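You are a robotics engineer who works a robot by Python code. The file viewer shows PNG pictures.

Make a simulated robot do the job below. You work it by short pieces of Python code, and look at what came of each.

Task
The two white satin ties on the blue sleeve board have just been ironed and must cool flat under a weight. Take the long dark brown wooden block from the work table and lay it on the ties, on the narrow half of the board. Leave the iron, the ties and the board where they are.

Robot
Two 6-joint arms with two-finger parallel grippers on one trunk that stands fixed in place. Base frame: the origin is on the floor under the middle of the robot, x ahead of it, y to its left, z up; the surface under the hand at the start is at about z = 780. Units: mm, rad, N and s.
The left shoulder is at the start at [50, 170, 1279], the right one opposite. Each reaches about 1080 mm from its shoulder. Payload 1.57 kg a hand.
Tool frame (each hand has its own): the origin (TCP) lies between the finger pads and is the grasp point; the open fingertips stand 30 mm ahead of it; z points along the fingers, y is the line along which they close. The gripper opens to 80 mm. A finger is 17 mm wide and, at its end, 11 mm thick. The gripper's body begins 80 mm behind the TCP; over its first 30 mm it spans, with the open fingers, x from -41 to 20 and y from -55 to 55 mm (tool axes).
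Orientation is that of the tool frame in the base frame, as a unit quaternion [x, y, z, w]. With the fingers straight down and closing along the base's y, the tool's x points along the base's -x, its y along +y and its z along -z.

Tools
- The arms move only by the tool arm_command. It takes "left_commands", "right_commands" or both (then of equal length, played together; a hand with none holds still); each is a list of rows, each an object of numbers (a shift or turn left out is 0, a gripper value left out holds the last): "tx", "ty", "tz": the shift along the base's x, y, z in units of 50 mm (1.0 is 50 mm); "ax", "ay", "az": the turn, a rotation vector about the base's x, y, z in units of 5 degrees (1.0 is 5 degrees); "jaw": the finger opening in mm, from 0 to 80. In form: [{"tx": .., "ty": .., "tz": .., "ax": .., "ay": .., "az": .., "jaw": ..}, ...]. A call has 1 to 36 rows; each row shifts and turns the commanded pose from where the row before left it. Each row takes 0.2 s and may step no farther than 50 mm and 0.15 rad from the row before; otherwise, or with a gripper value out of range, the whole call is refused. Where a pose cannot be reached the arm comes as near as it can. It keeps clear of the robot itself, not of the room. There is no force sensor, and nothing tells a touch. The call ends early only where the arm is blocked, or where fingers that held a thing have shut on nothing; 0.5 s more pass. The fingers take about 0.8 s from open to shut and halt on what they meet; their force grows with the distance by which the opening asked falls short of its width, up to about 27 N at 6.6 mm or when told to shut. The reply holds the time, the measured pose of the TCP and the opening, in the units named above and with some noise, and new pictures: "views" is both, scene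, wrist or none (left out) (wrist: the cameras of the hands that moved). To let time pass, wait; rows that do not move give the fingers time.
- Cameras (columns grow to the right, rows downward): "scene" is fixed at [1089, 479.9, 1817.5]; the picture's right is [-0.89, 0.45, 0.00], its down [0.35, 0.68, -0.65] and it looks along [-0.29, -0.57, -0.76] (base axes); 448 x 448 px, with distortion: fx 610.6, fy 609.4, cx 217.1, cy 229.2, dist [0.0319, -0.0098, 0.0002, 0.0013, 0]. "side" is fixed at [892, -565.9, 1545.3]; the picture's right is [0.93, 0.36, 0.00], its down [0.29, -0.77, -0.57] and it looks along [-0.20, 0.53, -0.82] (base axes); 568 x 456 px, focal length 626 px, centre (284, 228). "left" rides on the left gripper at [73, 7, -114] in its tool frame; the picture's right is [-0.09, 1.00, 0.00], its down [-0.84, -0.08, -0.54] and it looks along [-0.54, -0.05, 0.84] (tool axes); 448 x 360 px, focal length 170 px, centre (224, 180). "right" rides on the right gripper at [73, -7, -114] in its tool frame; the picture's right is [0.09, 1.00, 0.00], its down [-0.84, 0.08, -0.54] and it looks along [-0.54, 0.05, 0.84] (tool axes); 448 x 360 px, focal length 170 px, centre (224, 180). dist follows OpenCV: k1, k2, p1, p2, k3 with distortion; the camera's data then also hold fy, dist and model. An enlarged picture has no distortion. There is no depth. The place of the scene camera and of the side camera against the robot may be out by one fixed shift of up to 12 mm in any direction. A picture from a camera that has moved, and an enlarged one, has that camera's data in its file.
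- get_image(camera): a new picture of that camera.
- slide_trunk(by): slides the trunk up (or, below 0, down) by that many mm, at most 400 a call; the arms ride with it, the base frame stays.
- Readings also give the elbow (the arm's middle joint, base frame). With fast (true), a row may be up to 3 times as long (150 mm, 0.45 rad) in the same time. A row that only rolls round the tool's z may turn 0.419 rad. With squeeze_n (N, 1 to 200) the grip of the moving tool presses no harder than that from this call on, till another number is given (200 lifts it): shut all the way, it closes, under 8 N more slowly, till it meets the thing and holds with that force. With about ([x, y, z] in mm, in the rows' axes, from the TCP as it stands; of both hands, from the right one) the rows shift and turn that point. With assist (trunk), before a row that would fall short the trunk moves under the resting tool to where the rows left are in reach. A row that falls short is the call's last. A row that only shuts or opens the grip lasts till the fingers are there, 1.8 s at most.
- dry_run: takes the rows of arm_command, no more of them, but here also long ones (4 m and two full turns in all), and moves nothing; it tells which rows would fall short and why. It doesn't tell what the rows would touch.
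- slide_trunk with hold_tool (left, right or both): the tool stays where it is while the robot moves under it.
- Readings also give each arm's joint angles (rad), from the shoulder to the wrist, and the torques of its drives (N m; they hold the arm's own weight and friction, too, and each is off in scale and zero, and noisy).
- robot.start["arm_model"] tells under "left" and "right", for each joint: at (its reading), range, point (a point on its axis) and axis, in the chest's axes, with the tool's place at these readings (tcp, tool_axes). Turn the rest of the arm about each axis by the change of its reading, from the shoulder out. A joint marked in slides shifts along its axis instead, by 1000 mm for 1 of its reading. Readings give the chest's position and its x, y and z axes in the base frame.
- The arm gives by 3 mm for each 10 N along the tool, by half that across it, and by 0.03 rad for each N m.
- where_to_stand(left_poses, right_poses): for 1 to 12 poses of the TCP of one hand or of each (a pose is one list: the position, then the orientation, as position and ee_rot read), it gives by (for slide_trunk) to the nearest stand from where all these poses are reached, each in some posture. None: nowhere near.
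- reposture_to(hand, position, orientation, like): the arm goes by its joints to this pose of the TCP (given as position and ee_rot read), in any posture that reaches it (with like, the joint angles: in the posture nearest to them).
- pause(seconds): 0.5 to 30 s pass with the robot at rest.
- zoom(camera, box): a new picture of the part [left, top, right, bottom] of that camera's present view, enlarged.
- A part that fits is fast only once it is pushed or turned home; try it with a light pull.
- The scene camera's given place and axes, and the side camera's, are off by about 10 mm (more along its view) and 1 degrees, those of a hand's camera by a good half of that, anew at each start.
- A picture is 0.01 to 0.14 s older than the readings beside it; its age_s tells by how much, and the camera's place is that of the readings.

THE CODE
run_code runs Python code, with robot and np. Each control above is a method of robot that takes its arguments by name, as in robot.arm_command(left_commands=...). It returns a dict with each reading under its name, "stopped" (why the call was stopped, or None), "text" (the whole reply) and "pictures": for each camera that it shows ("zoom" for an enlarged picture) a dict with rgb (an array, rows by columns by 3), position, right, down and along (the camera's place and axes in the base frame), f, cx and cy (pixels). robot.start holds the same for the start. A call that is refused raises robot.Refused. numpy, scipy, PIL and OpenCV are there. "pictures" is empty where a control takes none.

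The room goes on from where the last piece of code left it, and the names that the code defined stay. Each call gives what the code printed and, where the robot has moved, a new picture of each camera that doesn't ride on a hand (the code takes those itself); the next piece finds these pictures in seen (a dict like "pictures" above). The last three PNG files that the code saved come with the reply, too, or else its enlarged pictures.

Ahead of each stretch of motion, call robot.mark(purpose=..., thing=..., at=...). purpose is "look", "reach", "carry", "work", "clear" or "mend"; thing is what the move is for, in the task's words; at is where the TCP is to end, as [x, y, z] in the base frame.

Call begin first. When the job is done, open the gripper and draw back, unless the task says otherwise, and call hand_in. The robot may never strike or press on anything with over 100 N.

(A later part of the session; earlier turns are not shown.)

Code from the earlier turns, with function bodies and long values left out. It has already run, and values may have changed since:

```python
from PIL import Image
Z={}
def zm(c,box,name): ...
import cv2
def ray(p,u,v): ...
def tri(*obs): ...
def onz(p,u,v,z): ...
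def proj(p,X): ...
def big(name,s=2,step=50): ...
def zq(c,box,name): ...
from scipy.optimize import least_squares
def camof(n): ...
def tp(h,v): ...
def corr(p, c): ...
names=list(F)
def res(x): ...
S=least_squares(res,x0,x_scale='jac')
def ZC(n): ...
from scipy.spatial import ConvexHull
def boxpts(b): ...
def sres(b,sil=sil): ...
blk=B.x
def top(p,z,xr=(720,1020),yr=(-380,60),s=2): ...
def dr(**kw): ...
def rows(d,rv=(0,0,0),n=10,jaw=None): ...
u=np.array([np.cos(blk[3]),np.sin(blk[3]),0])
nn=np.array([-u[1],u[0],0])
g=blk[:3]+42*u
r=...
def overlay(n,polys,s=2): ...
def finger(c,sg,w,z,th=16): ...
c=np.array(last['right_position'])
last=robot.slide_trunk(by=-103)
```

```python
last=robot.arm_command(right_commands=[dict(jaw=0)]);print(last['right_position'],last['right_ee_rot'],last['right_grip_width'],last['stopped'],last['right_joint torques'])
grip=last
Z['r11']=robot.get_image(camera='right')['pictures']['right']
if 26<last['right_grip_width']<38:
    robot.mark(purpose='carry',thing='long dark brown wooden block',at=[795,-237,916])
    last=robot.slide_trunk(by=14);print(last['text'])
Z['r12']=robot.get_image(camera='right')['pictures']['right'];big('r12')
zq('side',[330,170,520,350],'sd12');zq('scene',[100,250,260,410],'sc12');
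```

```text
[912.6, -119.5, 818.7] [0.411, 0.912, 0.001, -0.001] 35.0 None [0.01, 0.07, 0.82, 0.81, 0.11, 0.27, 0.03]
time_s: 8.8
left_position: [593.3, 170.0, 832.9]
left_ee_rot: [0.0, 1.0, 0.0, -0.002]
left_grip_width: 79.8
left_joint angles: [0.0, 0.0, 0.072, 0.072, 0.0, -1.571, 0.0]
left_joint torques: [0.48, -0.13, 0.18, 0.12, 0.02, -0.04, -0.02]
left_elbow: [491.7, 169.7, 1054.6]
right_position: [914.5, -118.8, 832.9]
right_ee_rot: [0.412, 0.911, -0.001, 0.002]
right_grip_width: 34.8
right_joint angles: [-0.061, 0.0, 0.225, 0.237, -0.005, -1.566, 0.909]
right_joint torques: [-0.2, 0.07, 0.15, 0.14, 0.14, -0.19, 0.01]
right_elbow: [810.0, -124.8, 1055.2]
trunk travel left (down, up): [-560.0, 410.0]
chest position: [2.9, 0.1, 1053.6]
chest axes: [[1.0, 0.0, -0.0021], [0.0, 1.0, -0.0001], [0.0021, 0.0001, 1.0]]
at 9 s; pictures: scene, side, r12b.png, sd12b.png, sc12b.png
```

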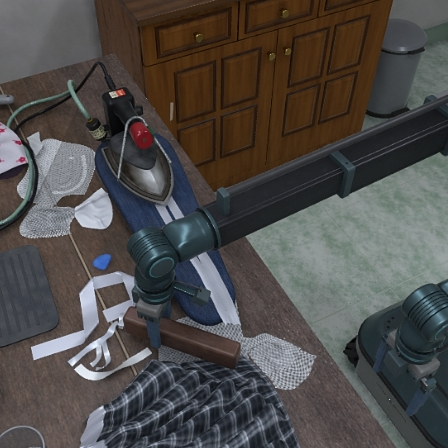

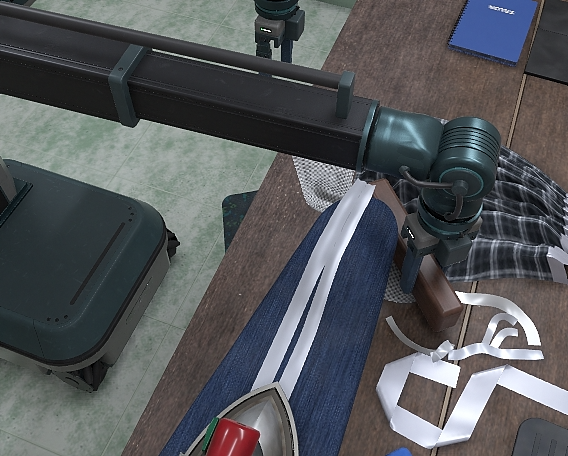

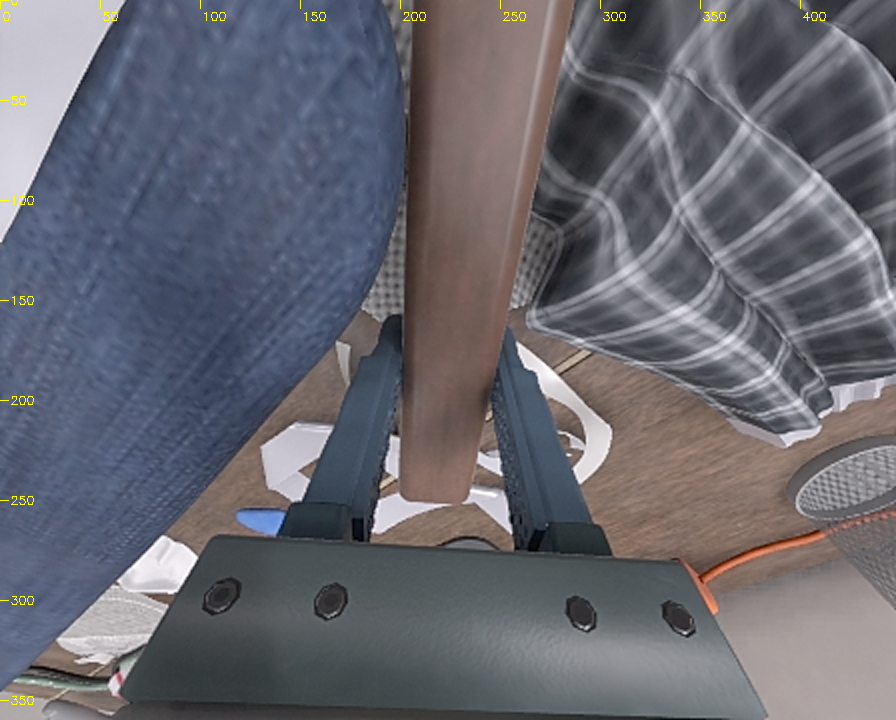

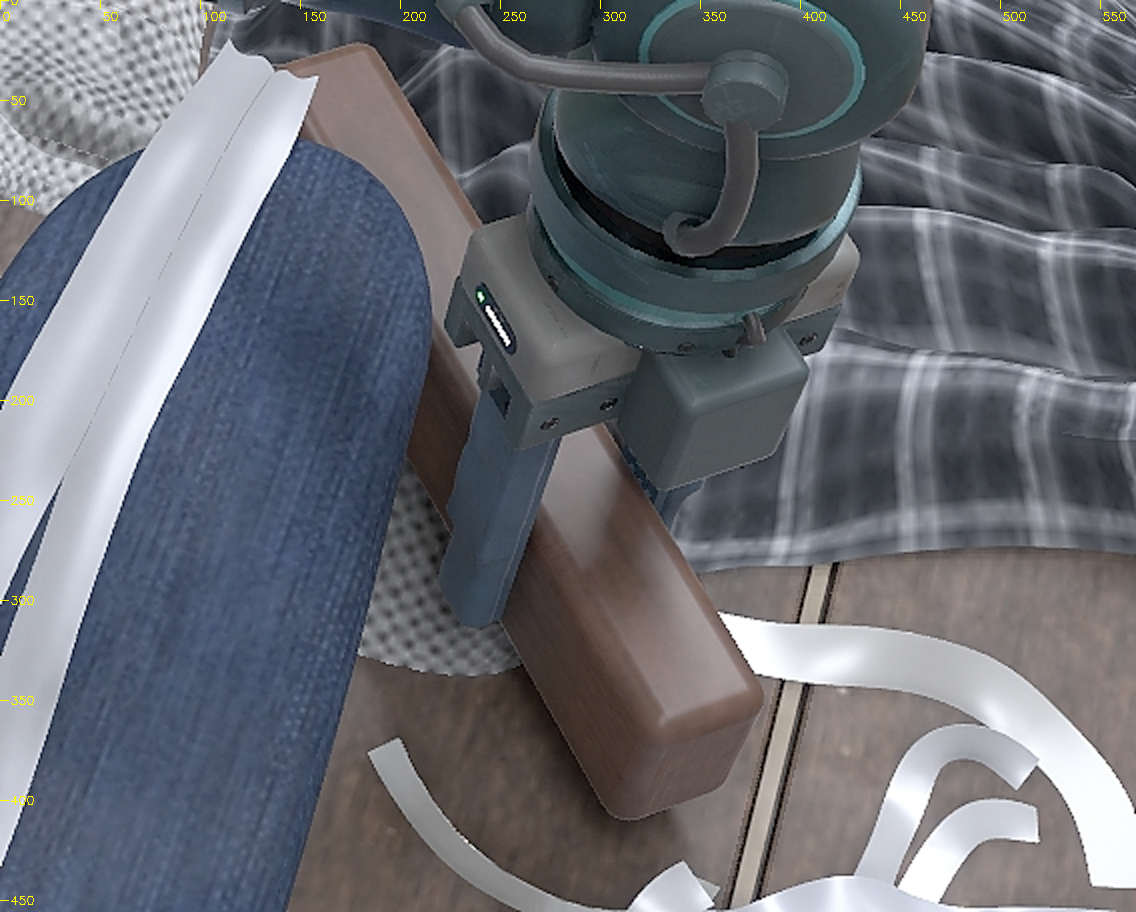

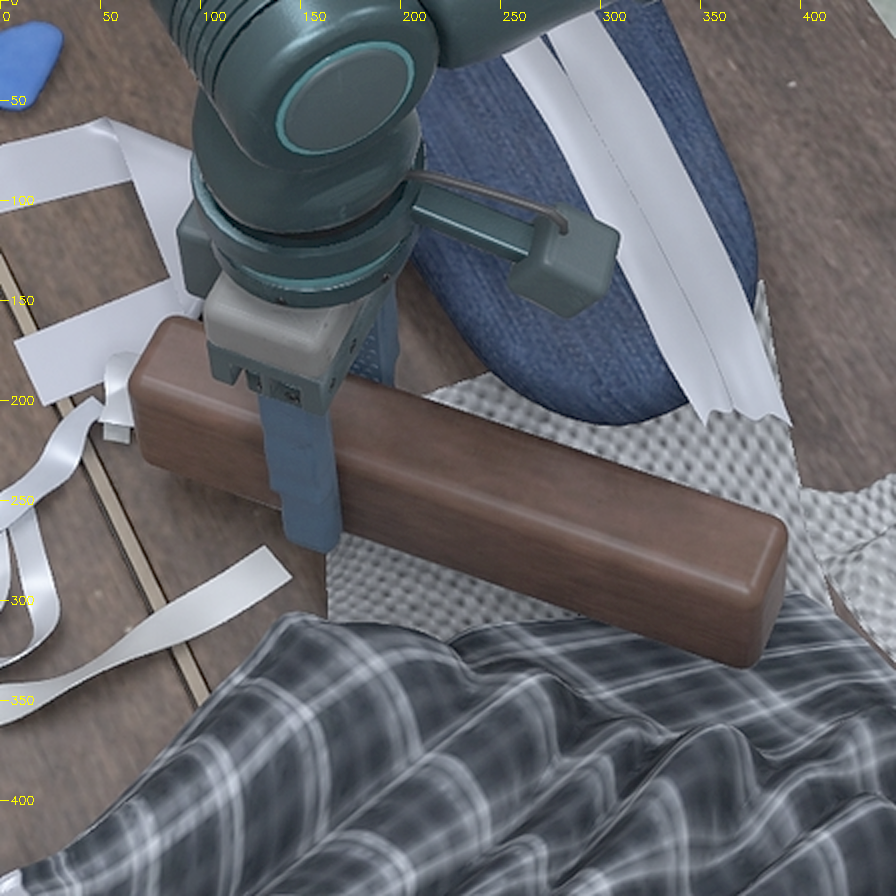

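```python
robot.mark(purpose='carry',thing='long dark brown wooden block',at=[795,-237,916])
last=robot.arm_command(right_commands=rows(11*nn,n=3));print(last['right_position'],last['right_ee_rot'],last['right_grip_width'],last['stopped'],last['right_joint torques'])
off=(np.array(last['right_position'])-blk[:3])@nn;print(off)
if last['stopped'] is None and off>9:
    last=robot.slide_trunk(by=108);print(last['text'])
Z['r13']=robot.get_image(camera='right')['pictures']['right'];big('r13')
zq('side',[340,110,540,320],'sd13');zq('scene',[80,220,260,390],'sc13');
```

```text
[921.1, -111.1, 831.9] [0.412, 0.911, -0.002, 0.001] 34.8 None [0.07, 0.06, -0.17, -0.24, 0.21, -0.02, 0.0]
12.228866809942453
time_s: 11.5
left_position: [593.7, 169.8, 941.1]
left_ee_rot: [0.0, 1.0, 0.0, -0.002]
left_grip_width: 79.8
left_joint angles: [0.0, 0.0, 0.072, 0.072, 0.0, -1.571, 0.0]
left_joint torques: [0.39, -0.11, -0.39, -0.23, 0.01, -0.02, -0.01]
left_elbow: [493.4, 170.9, 1163.5]
right_position: [921.4, -110.5, 939.9]
right_ee_rot: [0.412, 0.911, -0.001, 0.002]
right_grip_width: 34.8
right_joint angles: [-0.07, 0.0, 0.234, 0.237, -0.005, -1.566, 0.918]
right_joint torques: [-0.33, 0.07, 0.07, 0.03, 0.16, -0.1, 0.01]
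right_elbow: [818.3, -116.7, 1163.8]
trunk travel left (down, up): [-668.0, 302.0]
chest position: [1.9, 1.2, 1163.6]
chest axes: [[1.0, 0.0, -0.0021], [0.0, 1.0, -0.0001], [0.0021, 0.0001, 1.0]]
at 12 s; pictures: scene, side, r13b.png, sd13b.png, sc13b.png
```

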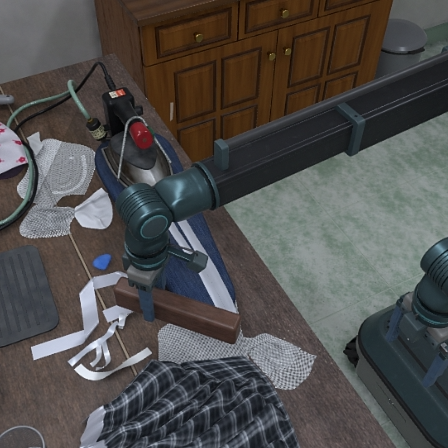

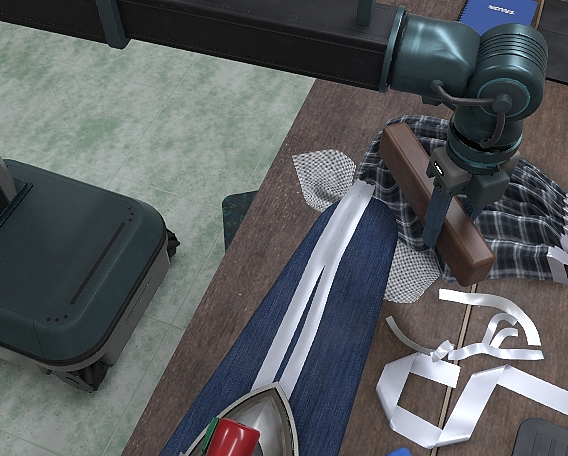

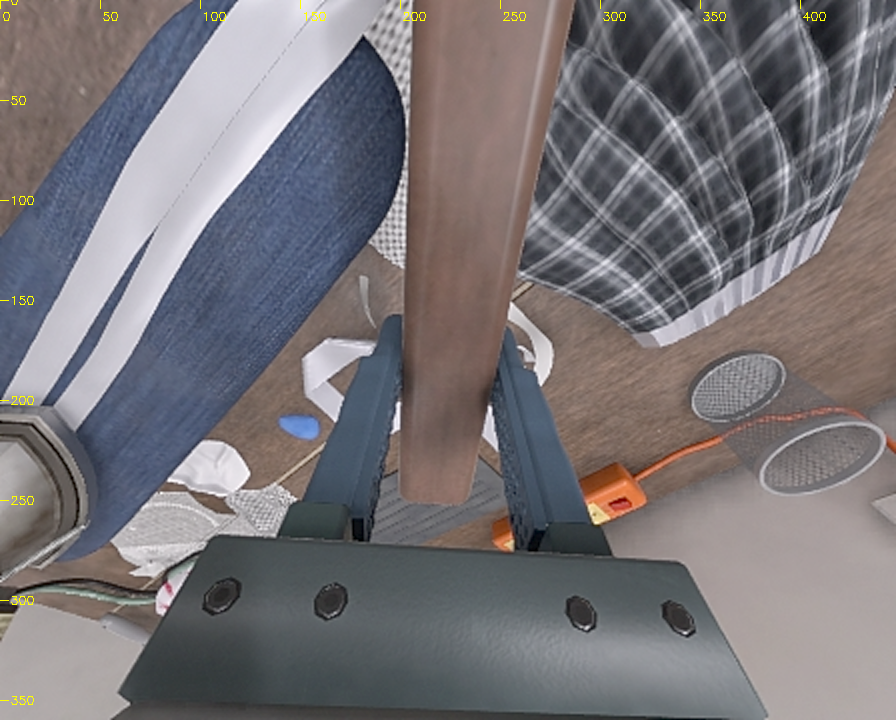

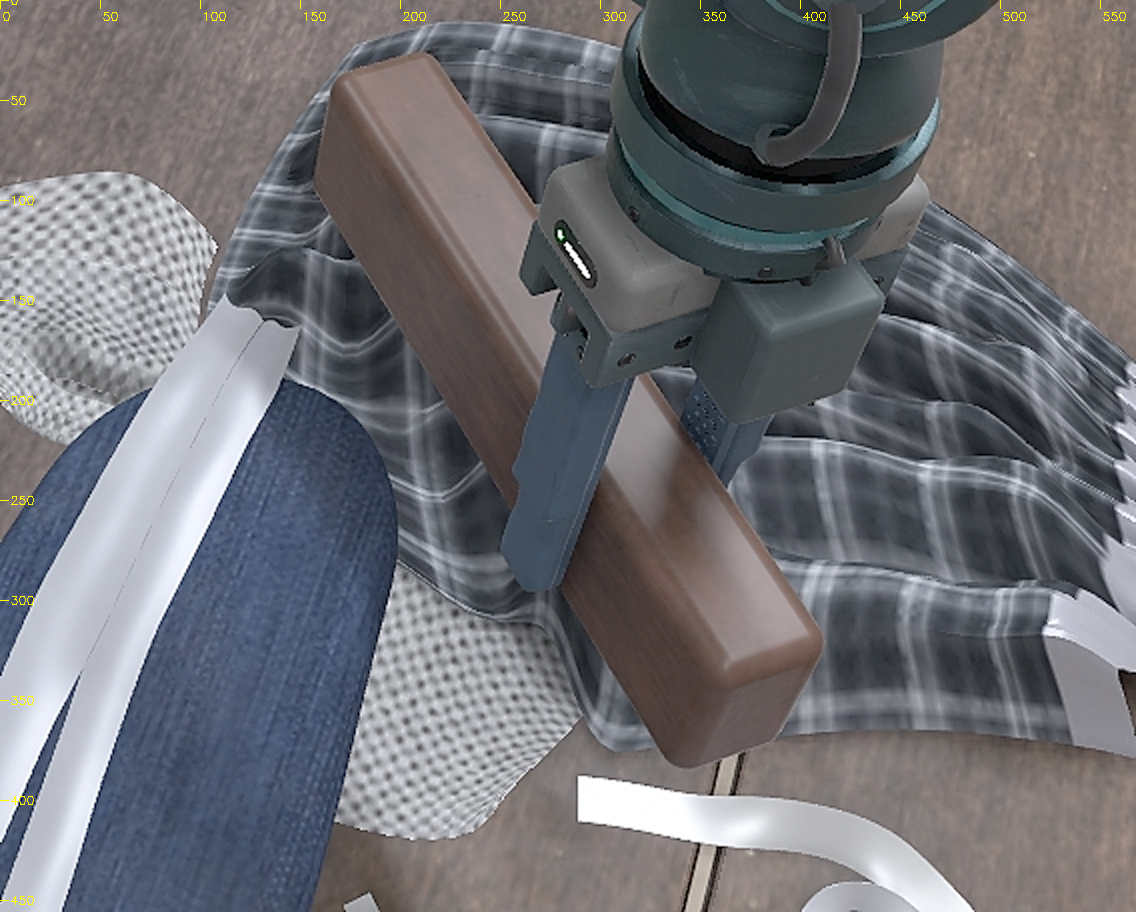

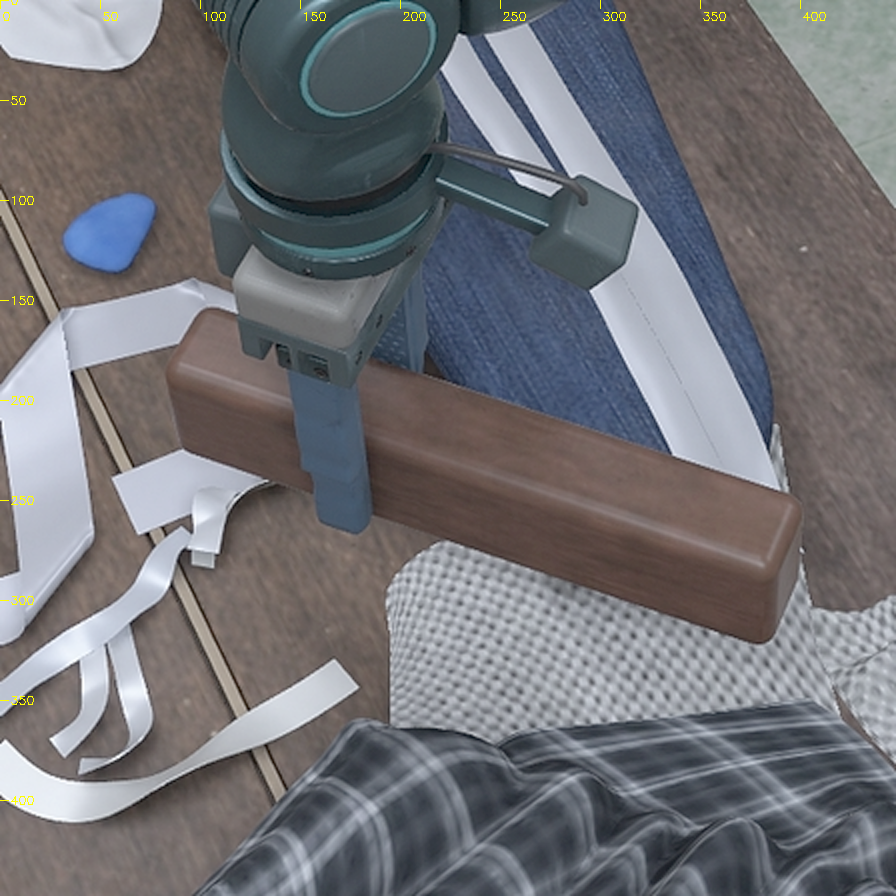

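```python
sil2={'sc13':np.array([[212,308],[430,375],[600,433],[780,492],[802,520],[799,570],[785,615],[765,642],[670,613],[520,561],[380,514],[280,482],[200,455],[177,430],[167,378],[185,338]])/2,
'sd13':np.array([[420,53],[375,64],[333,85],[322,135],[316,188],[380,290],[500,482],[580,610],[650,725],[685,768],[740,754],[778,736],[803,692],[822,645],[780,568],[690,435],[520,190],[450,85]])/2}
def fit2(sil,b0):
    f=lambda x:np.concatenate([sres(np.concatenate([x,blk[6:]]),sil)[:-1],[x[5]/0.01]])
    B=least_squares(f,b0,x_scale=[1,1,1,.01,.01,.01]);print(B.x[:3],np.degrees(B.x[3:]),B.fun.round(1));return np.concatenate([B.x,blk[6:]])
b2=fit2(sil2,blk[:6]+[9,8,122,0,0,0])
c=np.array(last['right_position']);print((c-b2[:3])@u,(c-b2[:3])@nn,(c-b2[:3])[2],boxpts(b2)[:,2].min())
for n in ['r10','r11','r12','r13']:
    im=Z[n]['rgb'].astype(float);print(n,im[246:256,215:222].mean((1,2)).round(0))
print('V',tri((ZC('sd7'),407,43),(ZC('sc2'),266,298),(ZC('r13'),78,113),(ZC('r8'),36,207)))
Image.fromarray(np.hstack([cv2.resize(Z[n]['rgb'][0:270,170:300],None,fx=3,fy=3,interpolation=cv2.INTER_CUBIC) for n in ['r11','r12','r13']])).save('cmp.png')
```

```text
[894.308 -79.098 929.707] [-48.143  -0.543   0.558] [-1.3  0.2 -1.  -1.1 -0.4  0.1  1.  -0.3 -1.2 -1.7 -1.5 -0.5 -0.5 -0.7 -0.8 -1.4 -0.1  0.3 -0.5 -0.1 -0.7 -1.4 -1.6 -1.8 -1.2  0.7  1.6  0.5  0.5
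 -1.  -0.6 -0.3 -1.7 -1.1  1. ]
41.47238546969085 -0.35639646996686036 10.192567329025678 903.0126848253037
r10 [ 77.  79.  78.  78.  72. 102. 203. 183. 181. 180.]
r11 [ 80.  81.  80.  80.  75. 100. 214. 190. 188. 187.]
r12 [ 83.  84.  84.  83.  79.  97. 219. 177. 100.  80.]
r13 [85. 86. 86. 84. 85. 92. 75. 78. 79. 75.]
V (array([ 797.2, -183.1,  880.9]), [0.4, 1.0, 1.8, 1.7])
at 12 s; pictures: cmp.png
```

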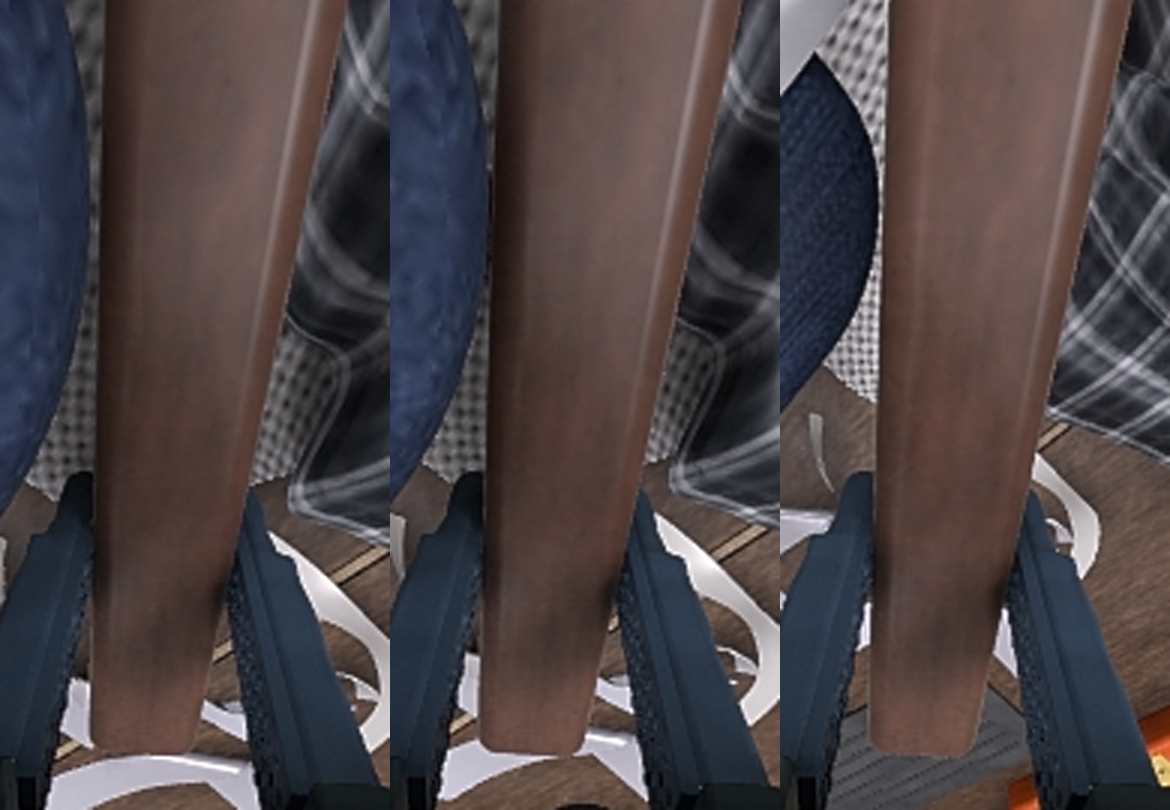

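```python
robot.mark(purpose='carry',thing='long dark brown wooden block',at=[795,-237,916])
d=np.array([795,-237,0])-np.array([921.2,-110.8,0])
RR=rows(d,(0,0,-42.3),11)
t=robot.dry_run(right_commands=RR)['text'];print(t)
if 'short' not in t:
    last=robot.arm_command(right_commands=RR,views='wrist');print(last['text'])
    Z['r14']=last['pictures']['right'];big('r14')
    zq('side',[200,150,420,410],'sd14');zq('scene',[120,170,280,335],'sc14');
```

```text
every row is in reach
time_s: 14.2
left_position: [594.1, 169.8, 942.8]
left_ee_rot: [0.0, 1.0, 0.001, -0.002]
left_grip_width: 79.8
left_joint angles: [0.0, 0.0, 0.072, 0.072, 0.0, -1.571, 0.0]
left_joint torques: [0.08, -0.08, 0.05, -0.02, 0.01, -0.02, -0.02]
left_elbow: [493.4, 170.9, 1163.5]
right_position: [795.3, -237.1, 940.9]
right_ee_rot: [0.713, 0.701, -0.004, 0.001]
right_grip_width: 34.8
right_joint angles: [0.089, 0.0, 0.171, 0.175, -0.007, -1.573, 1.499]
right_joint torques: [0.45, 0.07, -0.76, -0.75, 0.35, 0.07, 0.0]
right_elbow: [693.8, -230.1, 1163.6]
right joints allow a turn about the tool's z of: [1.396, -4.363]
trunk travel left (down, up): [-668.0, 302.0]
chest position: [1.5, 0.9, 1163.6]
chest axes: [[1.0, 0.0, -0.0018], [0.0, 1.0, 0.0002], [0.0018, -0.0002, 1.0]]
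at 14 s; pictures: scene, side, r14b.png, sd14b.png, sc14b.png
```

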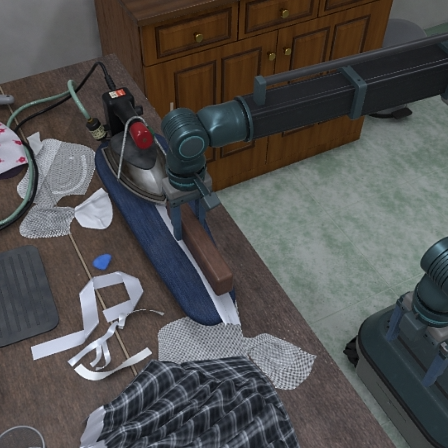

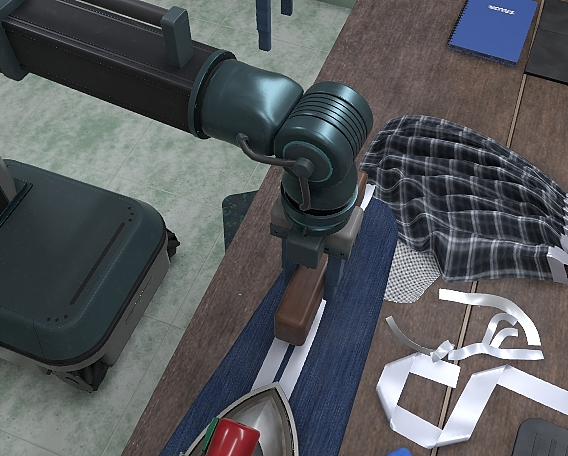

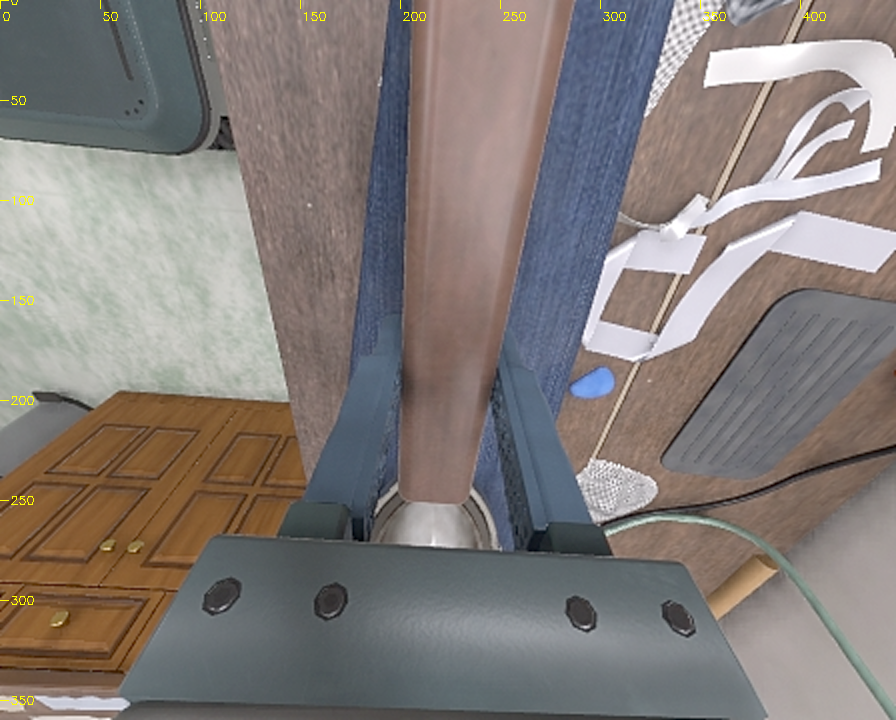

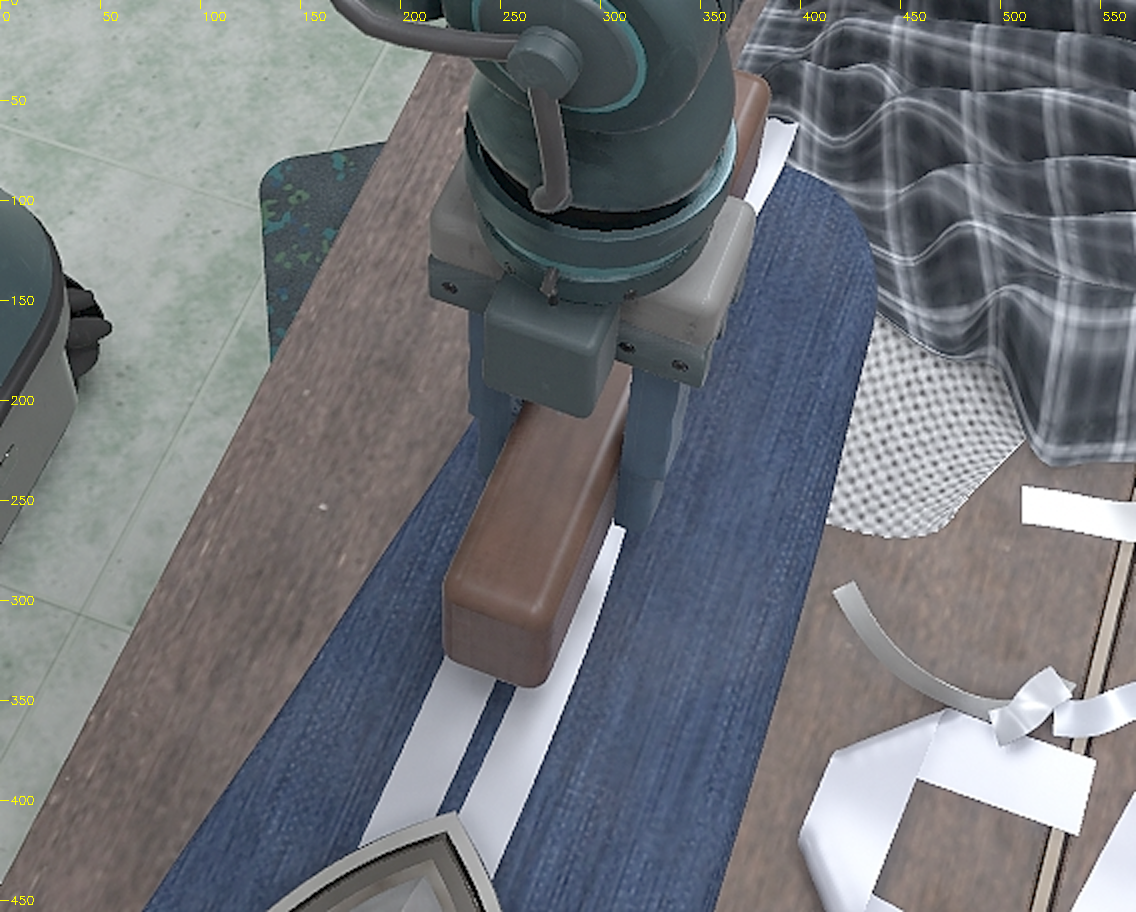

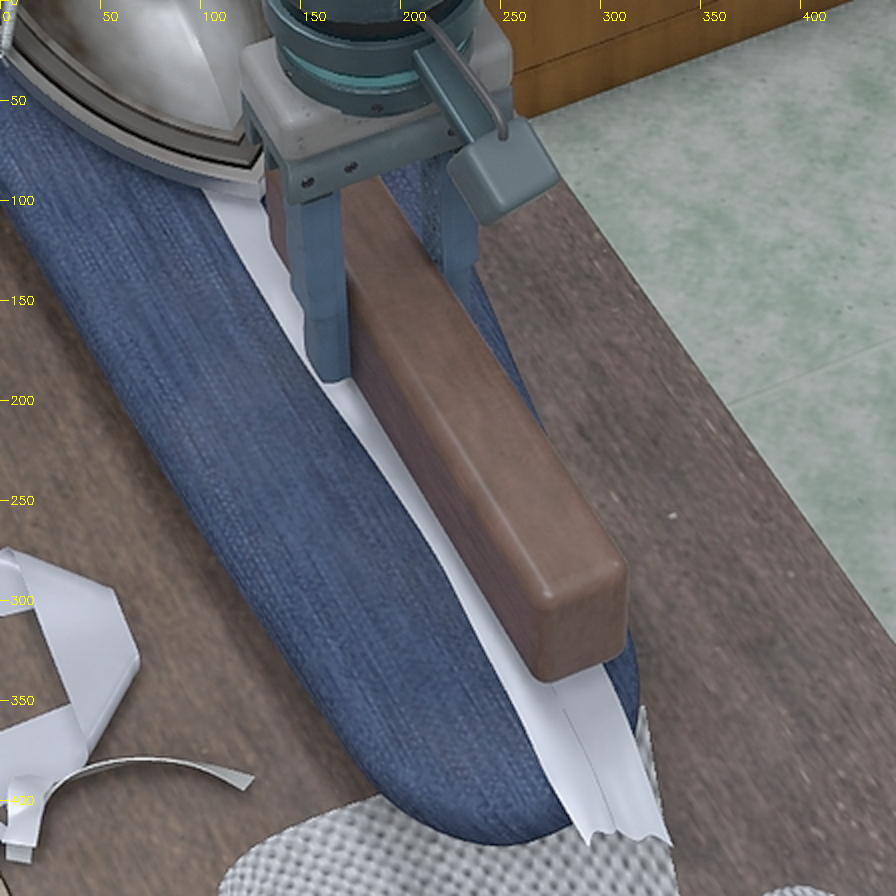

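```python
sil3={'sc14':np.array([[385,181],[465,305],[545,428],[628,565],[628,610],[622,655],[590,669],[545,683],[480,588],[400,455],[355,382],[273,240]])/2,
'sd14':np.array([[523,410],[480,503],[443,585],[443,650],[490,676],[535,688],[570,631],[610,535],[742,71],[770,90],[764,135],[745,195]])/2}
b3=fit2(sil3,[795,-195,930,np.radians(-90.7),0,0])
# tie height: edges of the white band in the earlier views at several planes
def edges(p,z,y):
    xs=np.arange(760,835,.1);uv=proj(p,np.stack([xs,np.full(xs.size,y),np.full(xs.size,z)],1)).astype(np.float32)-.5
    v=cv2.remap(p['rgb'],uv[None,:,0],uv[None,:,1],cv2.INTER_LINEAR)[0,:,0].astype(float)
    w=xs[v>(v.max()+40)/2];return (w.min()+w.max())/2
for y in [-300,-260,-220,-180,-140,-110]:
    print(y,[[round(edges(ZC(n),z,y),1) for n in ['sc2','sd2','r1','r7','r13']] for z in (876,880,884)])
bb=b3.copy();bb[2]-=24
overlay('sc2' if False else 'sc14',[(boxpts(bb),(0,255,0))])
im=top(ZC('sd2'),880,xr=(720,920));X=boxpts(b3)[:,:2];h=ConvexHull(X)
cv2.polylines(im,[((X[h.vertices][:,::-1]-[-380,720])*2).astype(np.int32)],True,(0,255,0),1);Image.fromarray(im).save('foot.png')
```

```text
[ 795.588 -195.874  928.137] [-90.569   0.257   0.029] [ 1.4  1.2  1.3 -0.8 -0.5  0.7  0.2  0.  -0.  -0.4 -0.1 -0.8 -1.3 -0.8 -0.1  0.8  0.4  0.   0.8  1.3  0.2 -0.1  0.3 -0.4  0.1]
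-300 [[np.float64(794.3), np.float64(795.1), np.float64(797.5), np.float64(795.0), np.float64(795.8)], [np.float64(795.6), np.float64(795.8), np.float64(796.8), np.float64(795.8), np.float64(797.4)], [np.float64(796.8), np.float64(796.2), np.float64(796.3), np.float64(796.5), np.float64(798.8)]]
-260 [[np.float64(794.6), np.float64(795.4), np.float64(793.0), np.float64(795.2), np.float64(795.9)], [np.float64(795.9), np.float64(795.8), np.float64(791.7), np.float64(795.9), np.float64(797.7)], [np.float64(797.4), np.float64(796.5), np.float64(789.9), np.float64(797.0), np.float64(799.2)]]
-220 [[np.float64(793.5), np.float64(794.3), np.float64(797.0), np.float64(794.2), np.float64(794.9)], [np.float64(794.7), np.float64(794.8), np.float64(794.7), np.float64(795.2), np.float64(796.6)], [np.float64(796.3), np.float64(795.4), np.float64(792.2), np.float64(796.1), np.float64(798.3)]]
-180 [[np.float64(792.9), np.float64(793.8), np.float64(796.5), np.float64(793.6), np.float64(794.3)], [np.float64(794.2), np.float64(794.3), np.float64(794.0), np.float64(794.5), np.float64(796.0)], [np.float64(795.6), np.float64(794.7), np.float64(791.6), np.float64(795.5), np.float64(797.7)]]
-140 [[np.float64(795.2), np.float64(795.3), np.float64(798.0), np.float64(795.7), np.float64(796.6)], [np.float64(796.1), np.float64(796.1), np.float64(796.1), np.float64(796.4), np.float64(798.0)], [np.float64(797.2), np.float64(796.9), np.float64(794.1), np.float64(797.1), np.float64(799.4)]]
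-110 [[np.float64(797.5), np.float64(797.5), np.float64(800.6), np.float64(797.9), np.float64(798.9)], [np.float64(798.5), np.float64(791.1), np.float64(798.7), np.float64(798.8), np.float64(800.4)], [np.float64(799.6), np.float64(788.3), np.float64(796.6), np.float64(799.5), np.float64(801.8)]]
at 14 s; pictures: sc14o.png, foot.png
```

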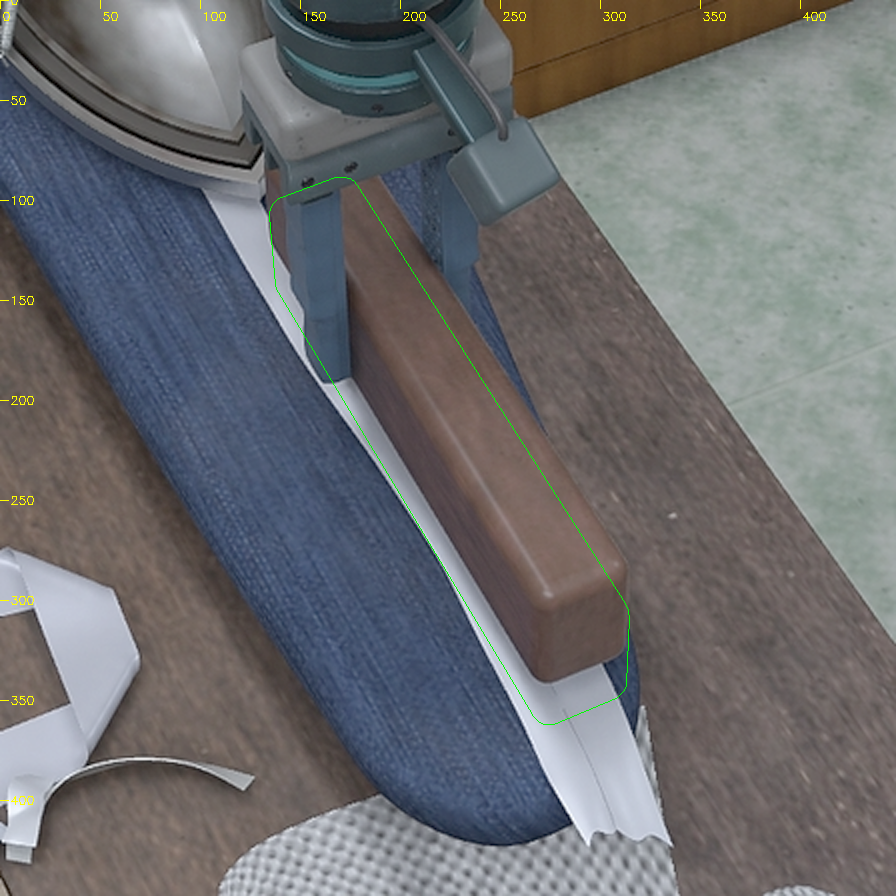

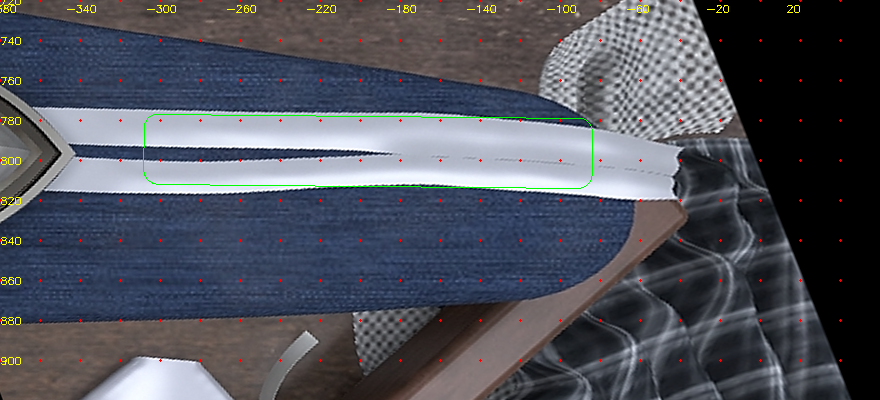

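```python
last=robot.slide_trunk(by=-24);print(last['text'])
Z['r15']=robot.get_image(camera='right')['pictures']['right'];big('r15')
zq('side',[200,150,420,410],'sd15');zq('scene',[120,170,280,335],'sc15');
```

```text
time_s: 15.1
left_position: [593.7, 169.4, 919.6]
left_ee_rot: [0.0, 1.0, 0.001, -0.002]
left_grip_width: 79.8
left_joint angles: [0.0, 0.0, 0.072, 0.072, -0.002, -1.571, 0.002]
left_joint torques: [-0.32, -0.11, -0.26, -0.34, -0.01, -0.04, 0.02]
left_elbow: [490.0, 169.1, 1138.8]
right_position: [795.8, -238.1, 918.2]
right_ee_rot: [0.713, 0.701, -0.002, 0.0]
right_grip_width: 34.8
right_joint angles: [0.091, 0.0, 0.171, 0.175, -0.002, -1.569, 1.497]
right_joint torques: [-0.19, 0.06, 0.22, -0.14, 0.04, -0.11, 0.02]
right_elbow: [693.7, -231.0, 1140.7]
trunk travel left (down, up): [-644.0, 326.0]
chest position: [1.1, -0.1, 1140.0]
chest axes: [[1.0, 0.0, -0.0018], [0.0, 1.0, 0.0002], [0.0018, -0.0002, 1.0]]
at 15 s; pictures: scene, side, r15b.png, sd15b.png, sc15b.png
```

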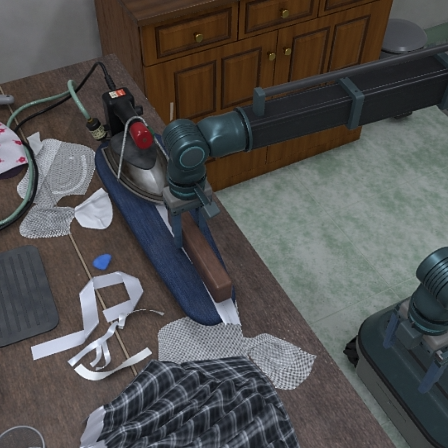

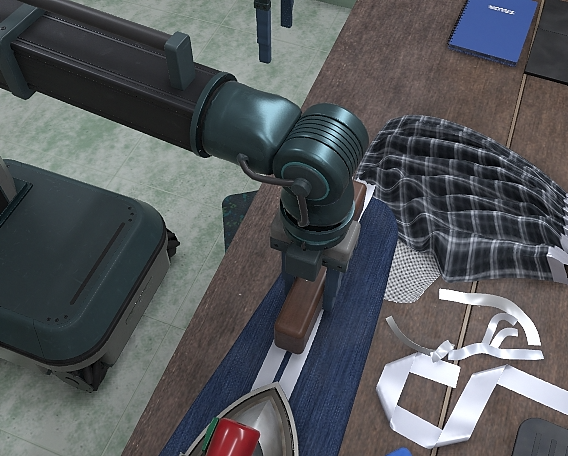

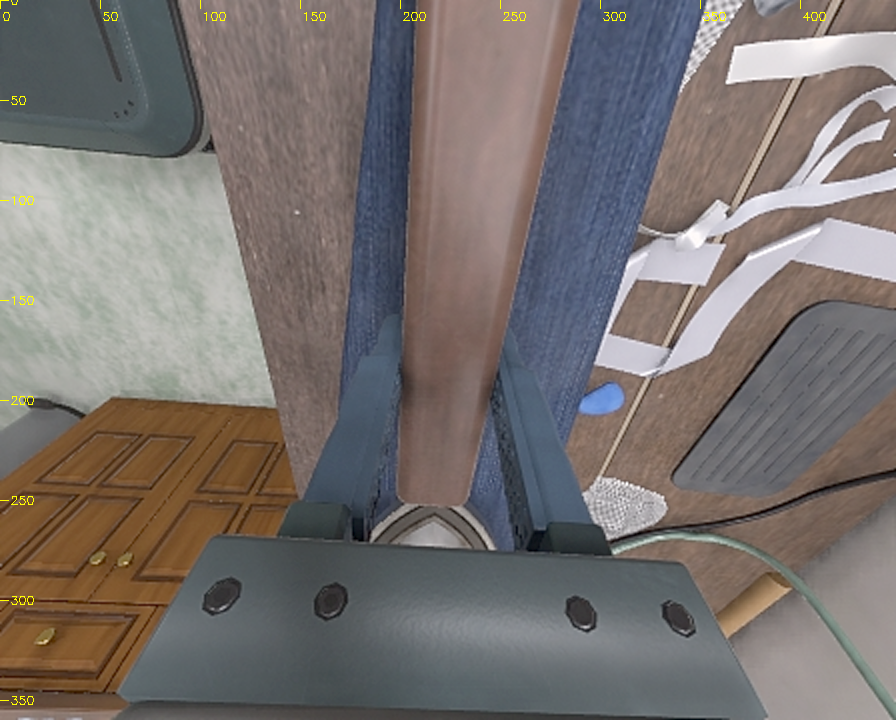

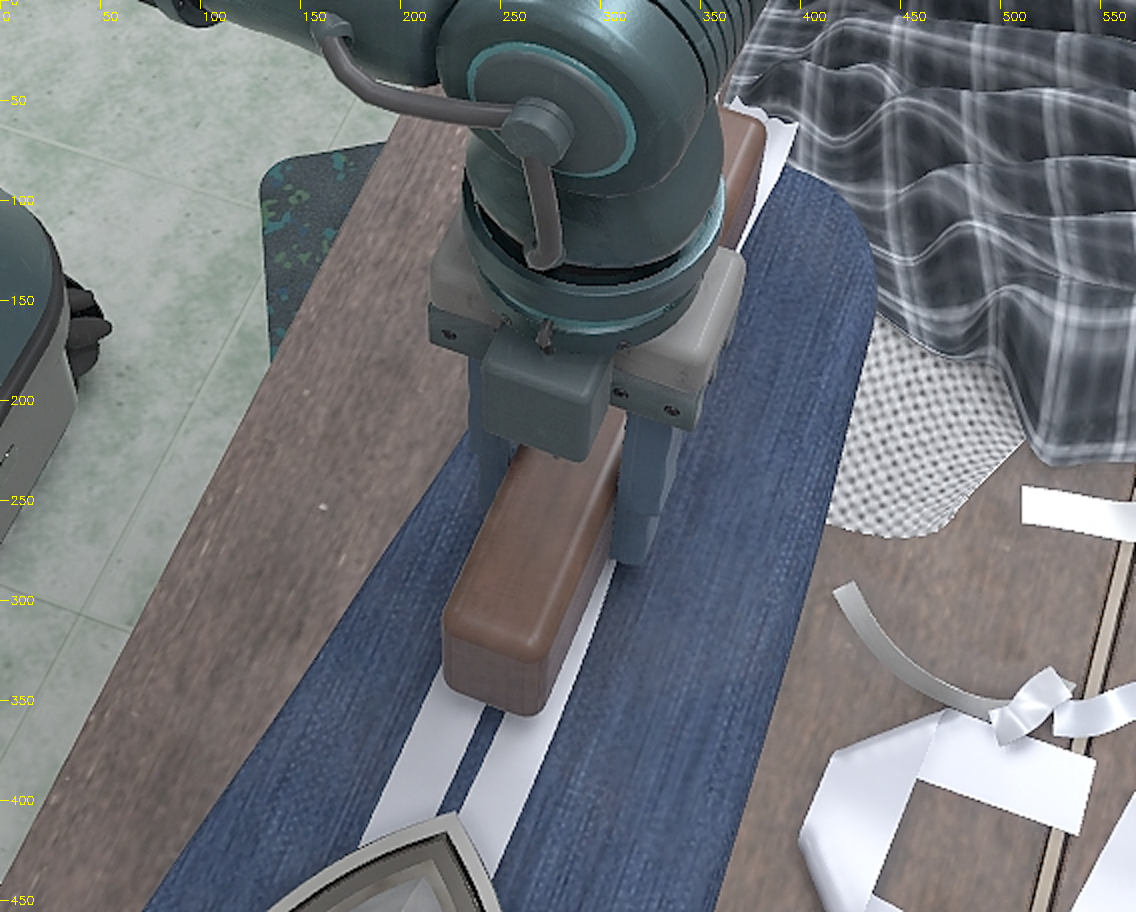

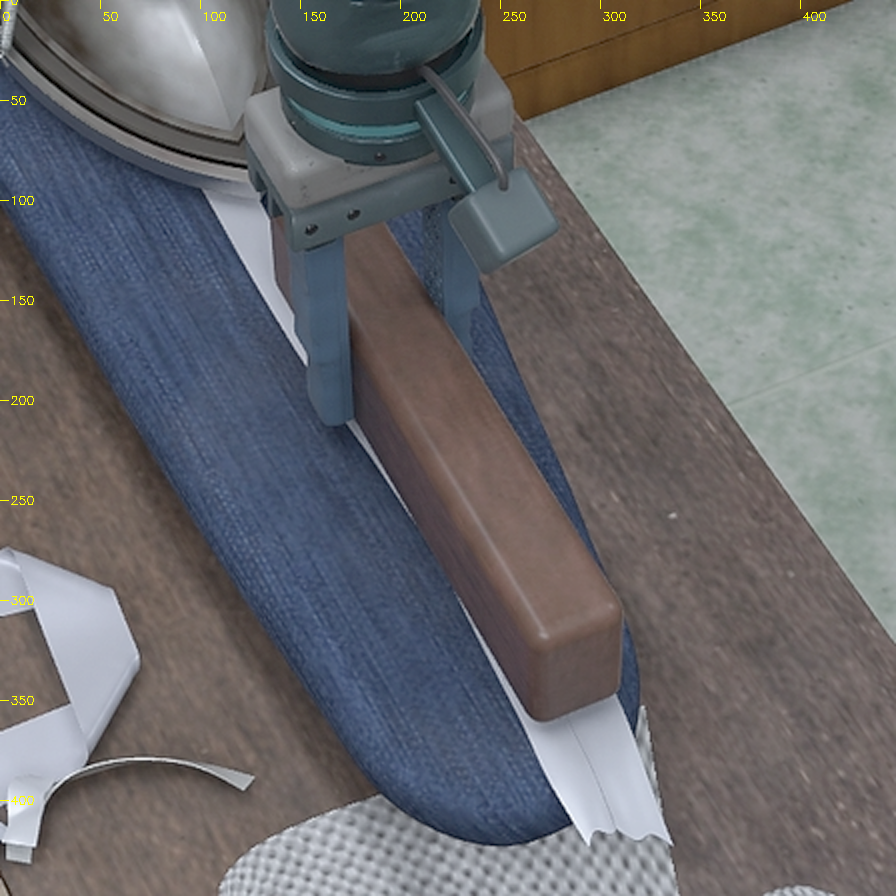

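```python
sil4={'sc15':np.array([[388,226],[465,347],[545,474],[622,604],[621,650],[616,692],[585,706],[543,722],[480,627],[400,494],[358,424],[276,280]])/2,
'sd15':np.array([[520,448],[480,535],[443,615],[443,680],[488,705],[532,717],[568,660],[610,560],[735,110],[767,128],[760,180],[742,235]])/2}
b4=fit2(sil4,[795,-195,905,np.radians(-90.7),0,0]);print(b4[2]-b4[8]/2)
if b4[2]-b4[8]/2<882:
    robot.mark(purpose='clear',thing='long dark brown wooden block',at=[796,-238,1048])
    last=robot.arm_command(right_commands=[dict(jaw=70)]);print(last['right_position'],last['right_grip_width'],last['stopped'])
    if last['right_grip_width']>60:
        last=robot.slide_trunk(by=130);print(last['text'])
    Z['r16']=robot.get_image(camera='right')['pictures']['right'];big('r16')
    zq('side',[200,150,420,410],'sd16');zq('scene',[120,170,280,335],'sc16');
```

```text
[ 796.41  -196.094  906.848] [-91.057   0.482   0.119] [ 0.8  1.2  1.2 -0.6 -0.9  0.5  0.2  0.7 -1.  -0.4 -0.1 -0.6 -0.8 -0.6 -0.   0.8  0.4 -0.1  1.1  1.3  0.1  0.2  0.2 -0.   0.2]
881.202741734083
[794.6, -237.8, 916.2] 70.0 None
time_s: 18.1
left_position: [593.7, 169.7, 1047.6]
left_ee_rot: [0.0, 1.0, 0.0, -0.002]
left_grip_width: 79.8
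left_joint angles: [0.0, 0.0, 0.072, 0.072, 0.0, -1.571, 0.002]
left_joint torques: [-0.21, -0.13, 0.14, 0.0, 0.01, -0.04, -0.01]
left_elbow: [494.0, 170.9, 1269.5]
right_position: [795.2, -237.4, 1047.1]
right_ee_rot: [0.713, 0.701, -0.002, 0.0]
right_grip_width: 70.0
right_joint angles: [0.091, 0.0, 0.171, 0.175, -0.002, -1.571, 1.497]
right_joint torques: [-0.11, 0.06, 0.16, -0.08, 0.04, -0.02, 0.01]
right_elbow: [694.0, -230.2, 1269.3]
trunk travel left (down, up): [-774.0, 196.0]
chest position: [2.1, 0.4, 1268.2]
chest axes: [[1.0, 0.0, -0.0016], [0.0, 1.0, 0.0001], [0.0016, -0.0001, 1.0]]
at 18 s; pictures: scene, side, r16b.png, sd16b.png, sc16b.png
```

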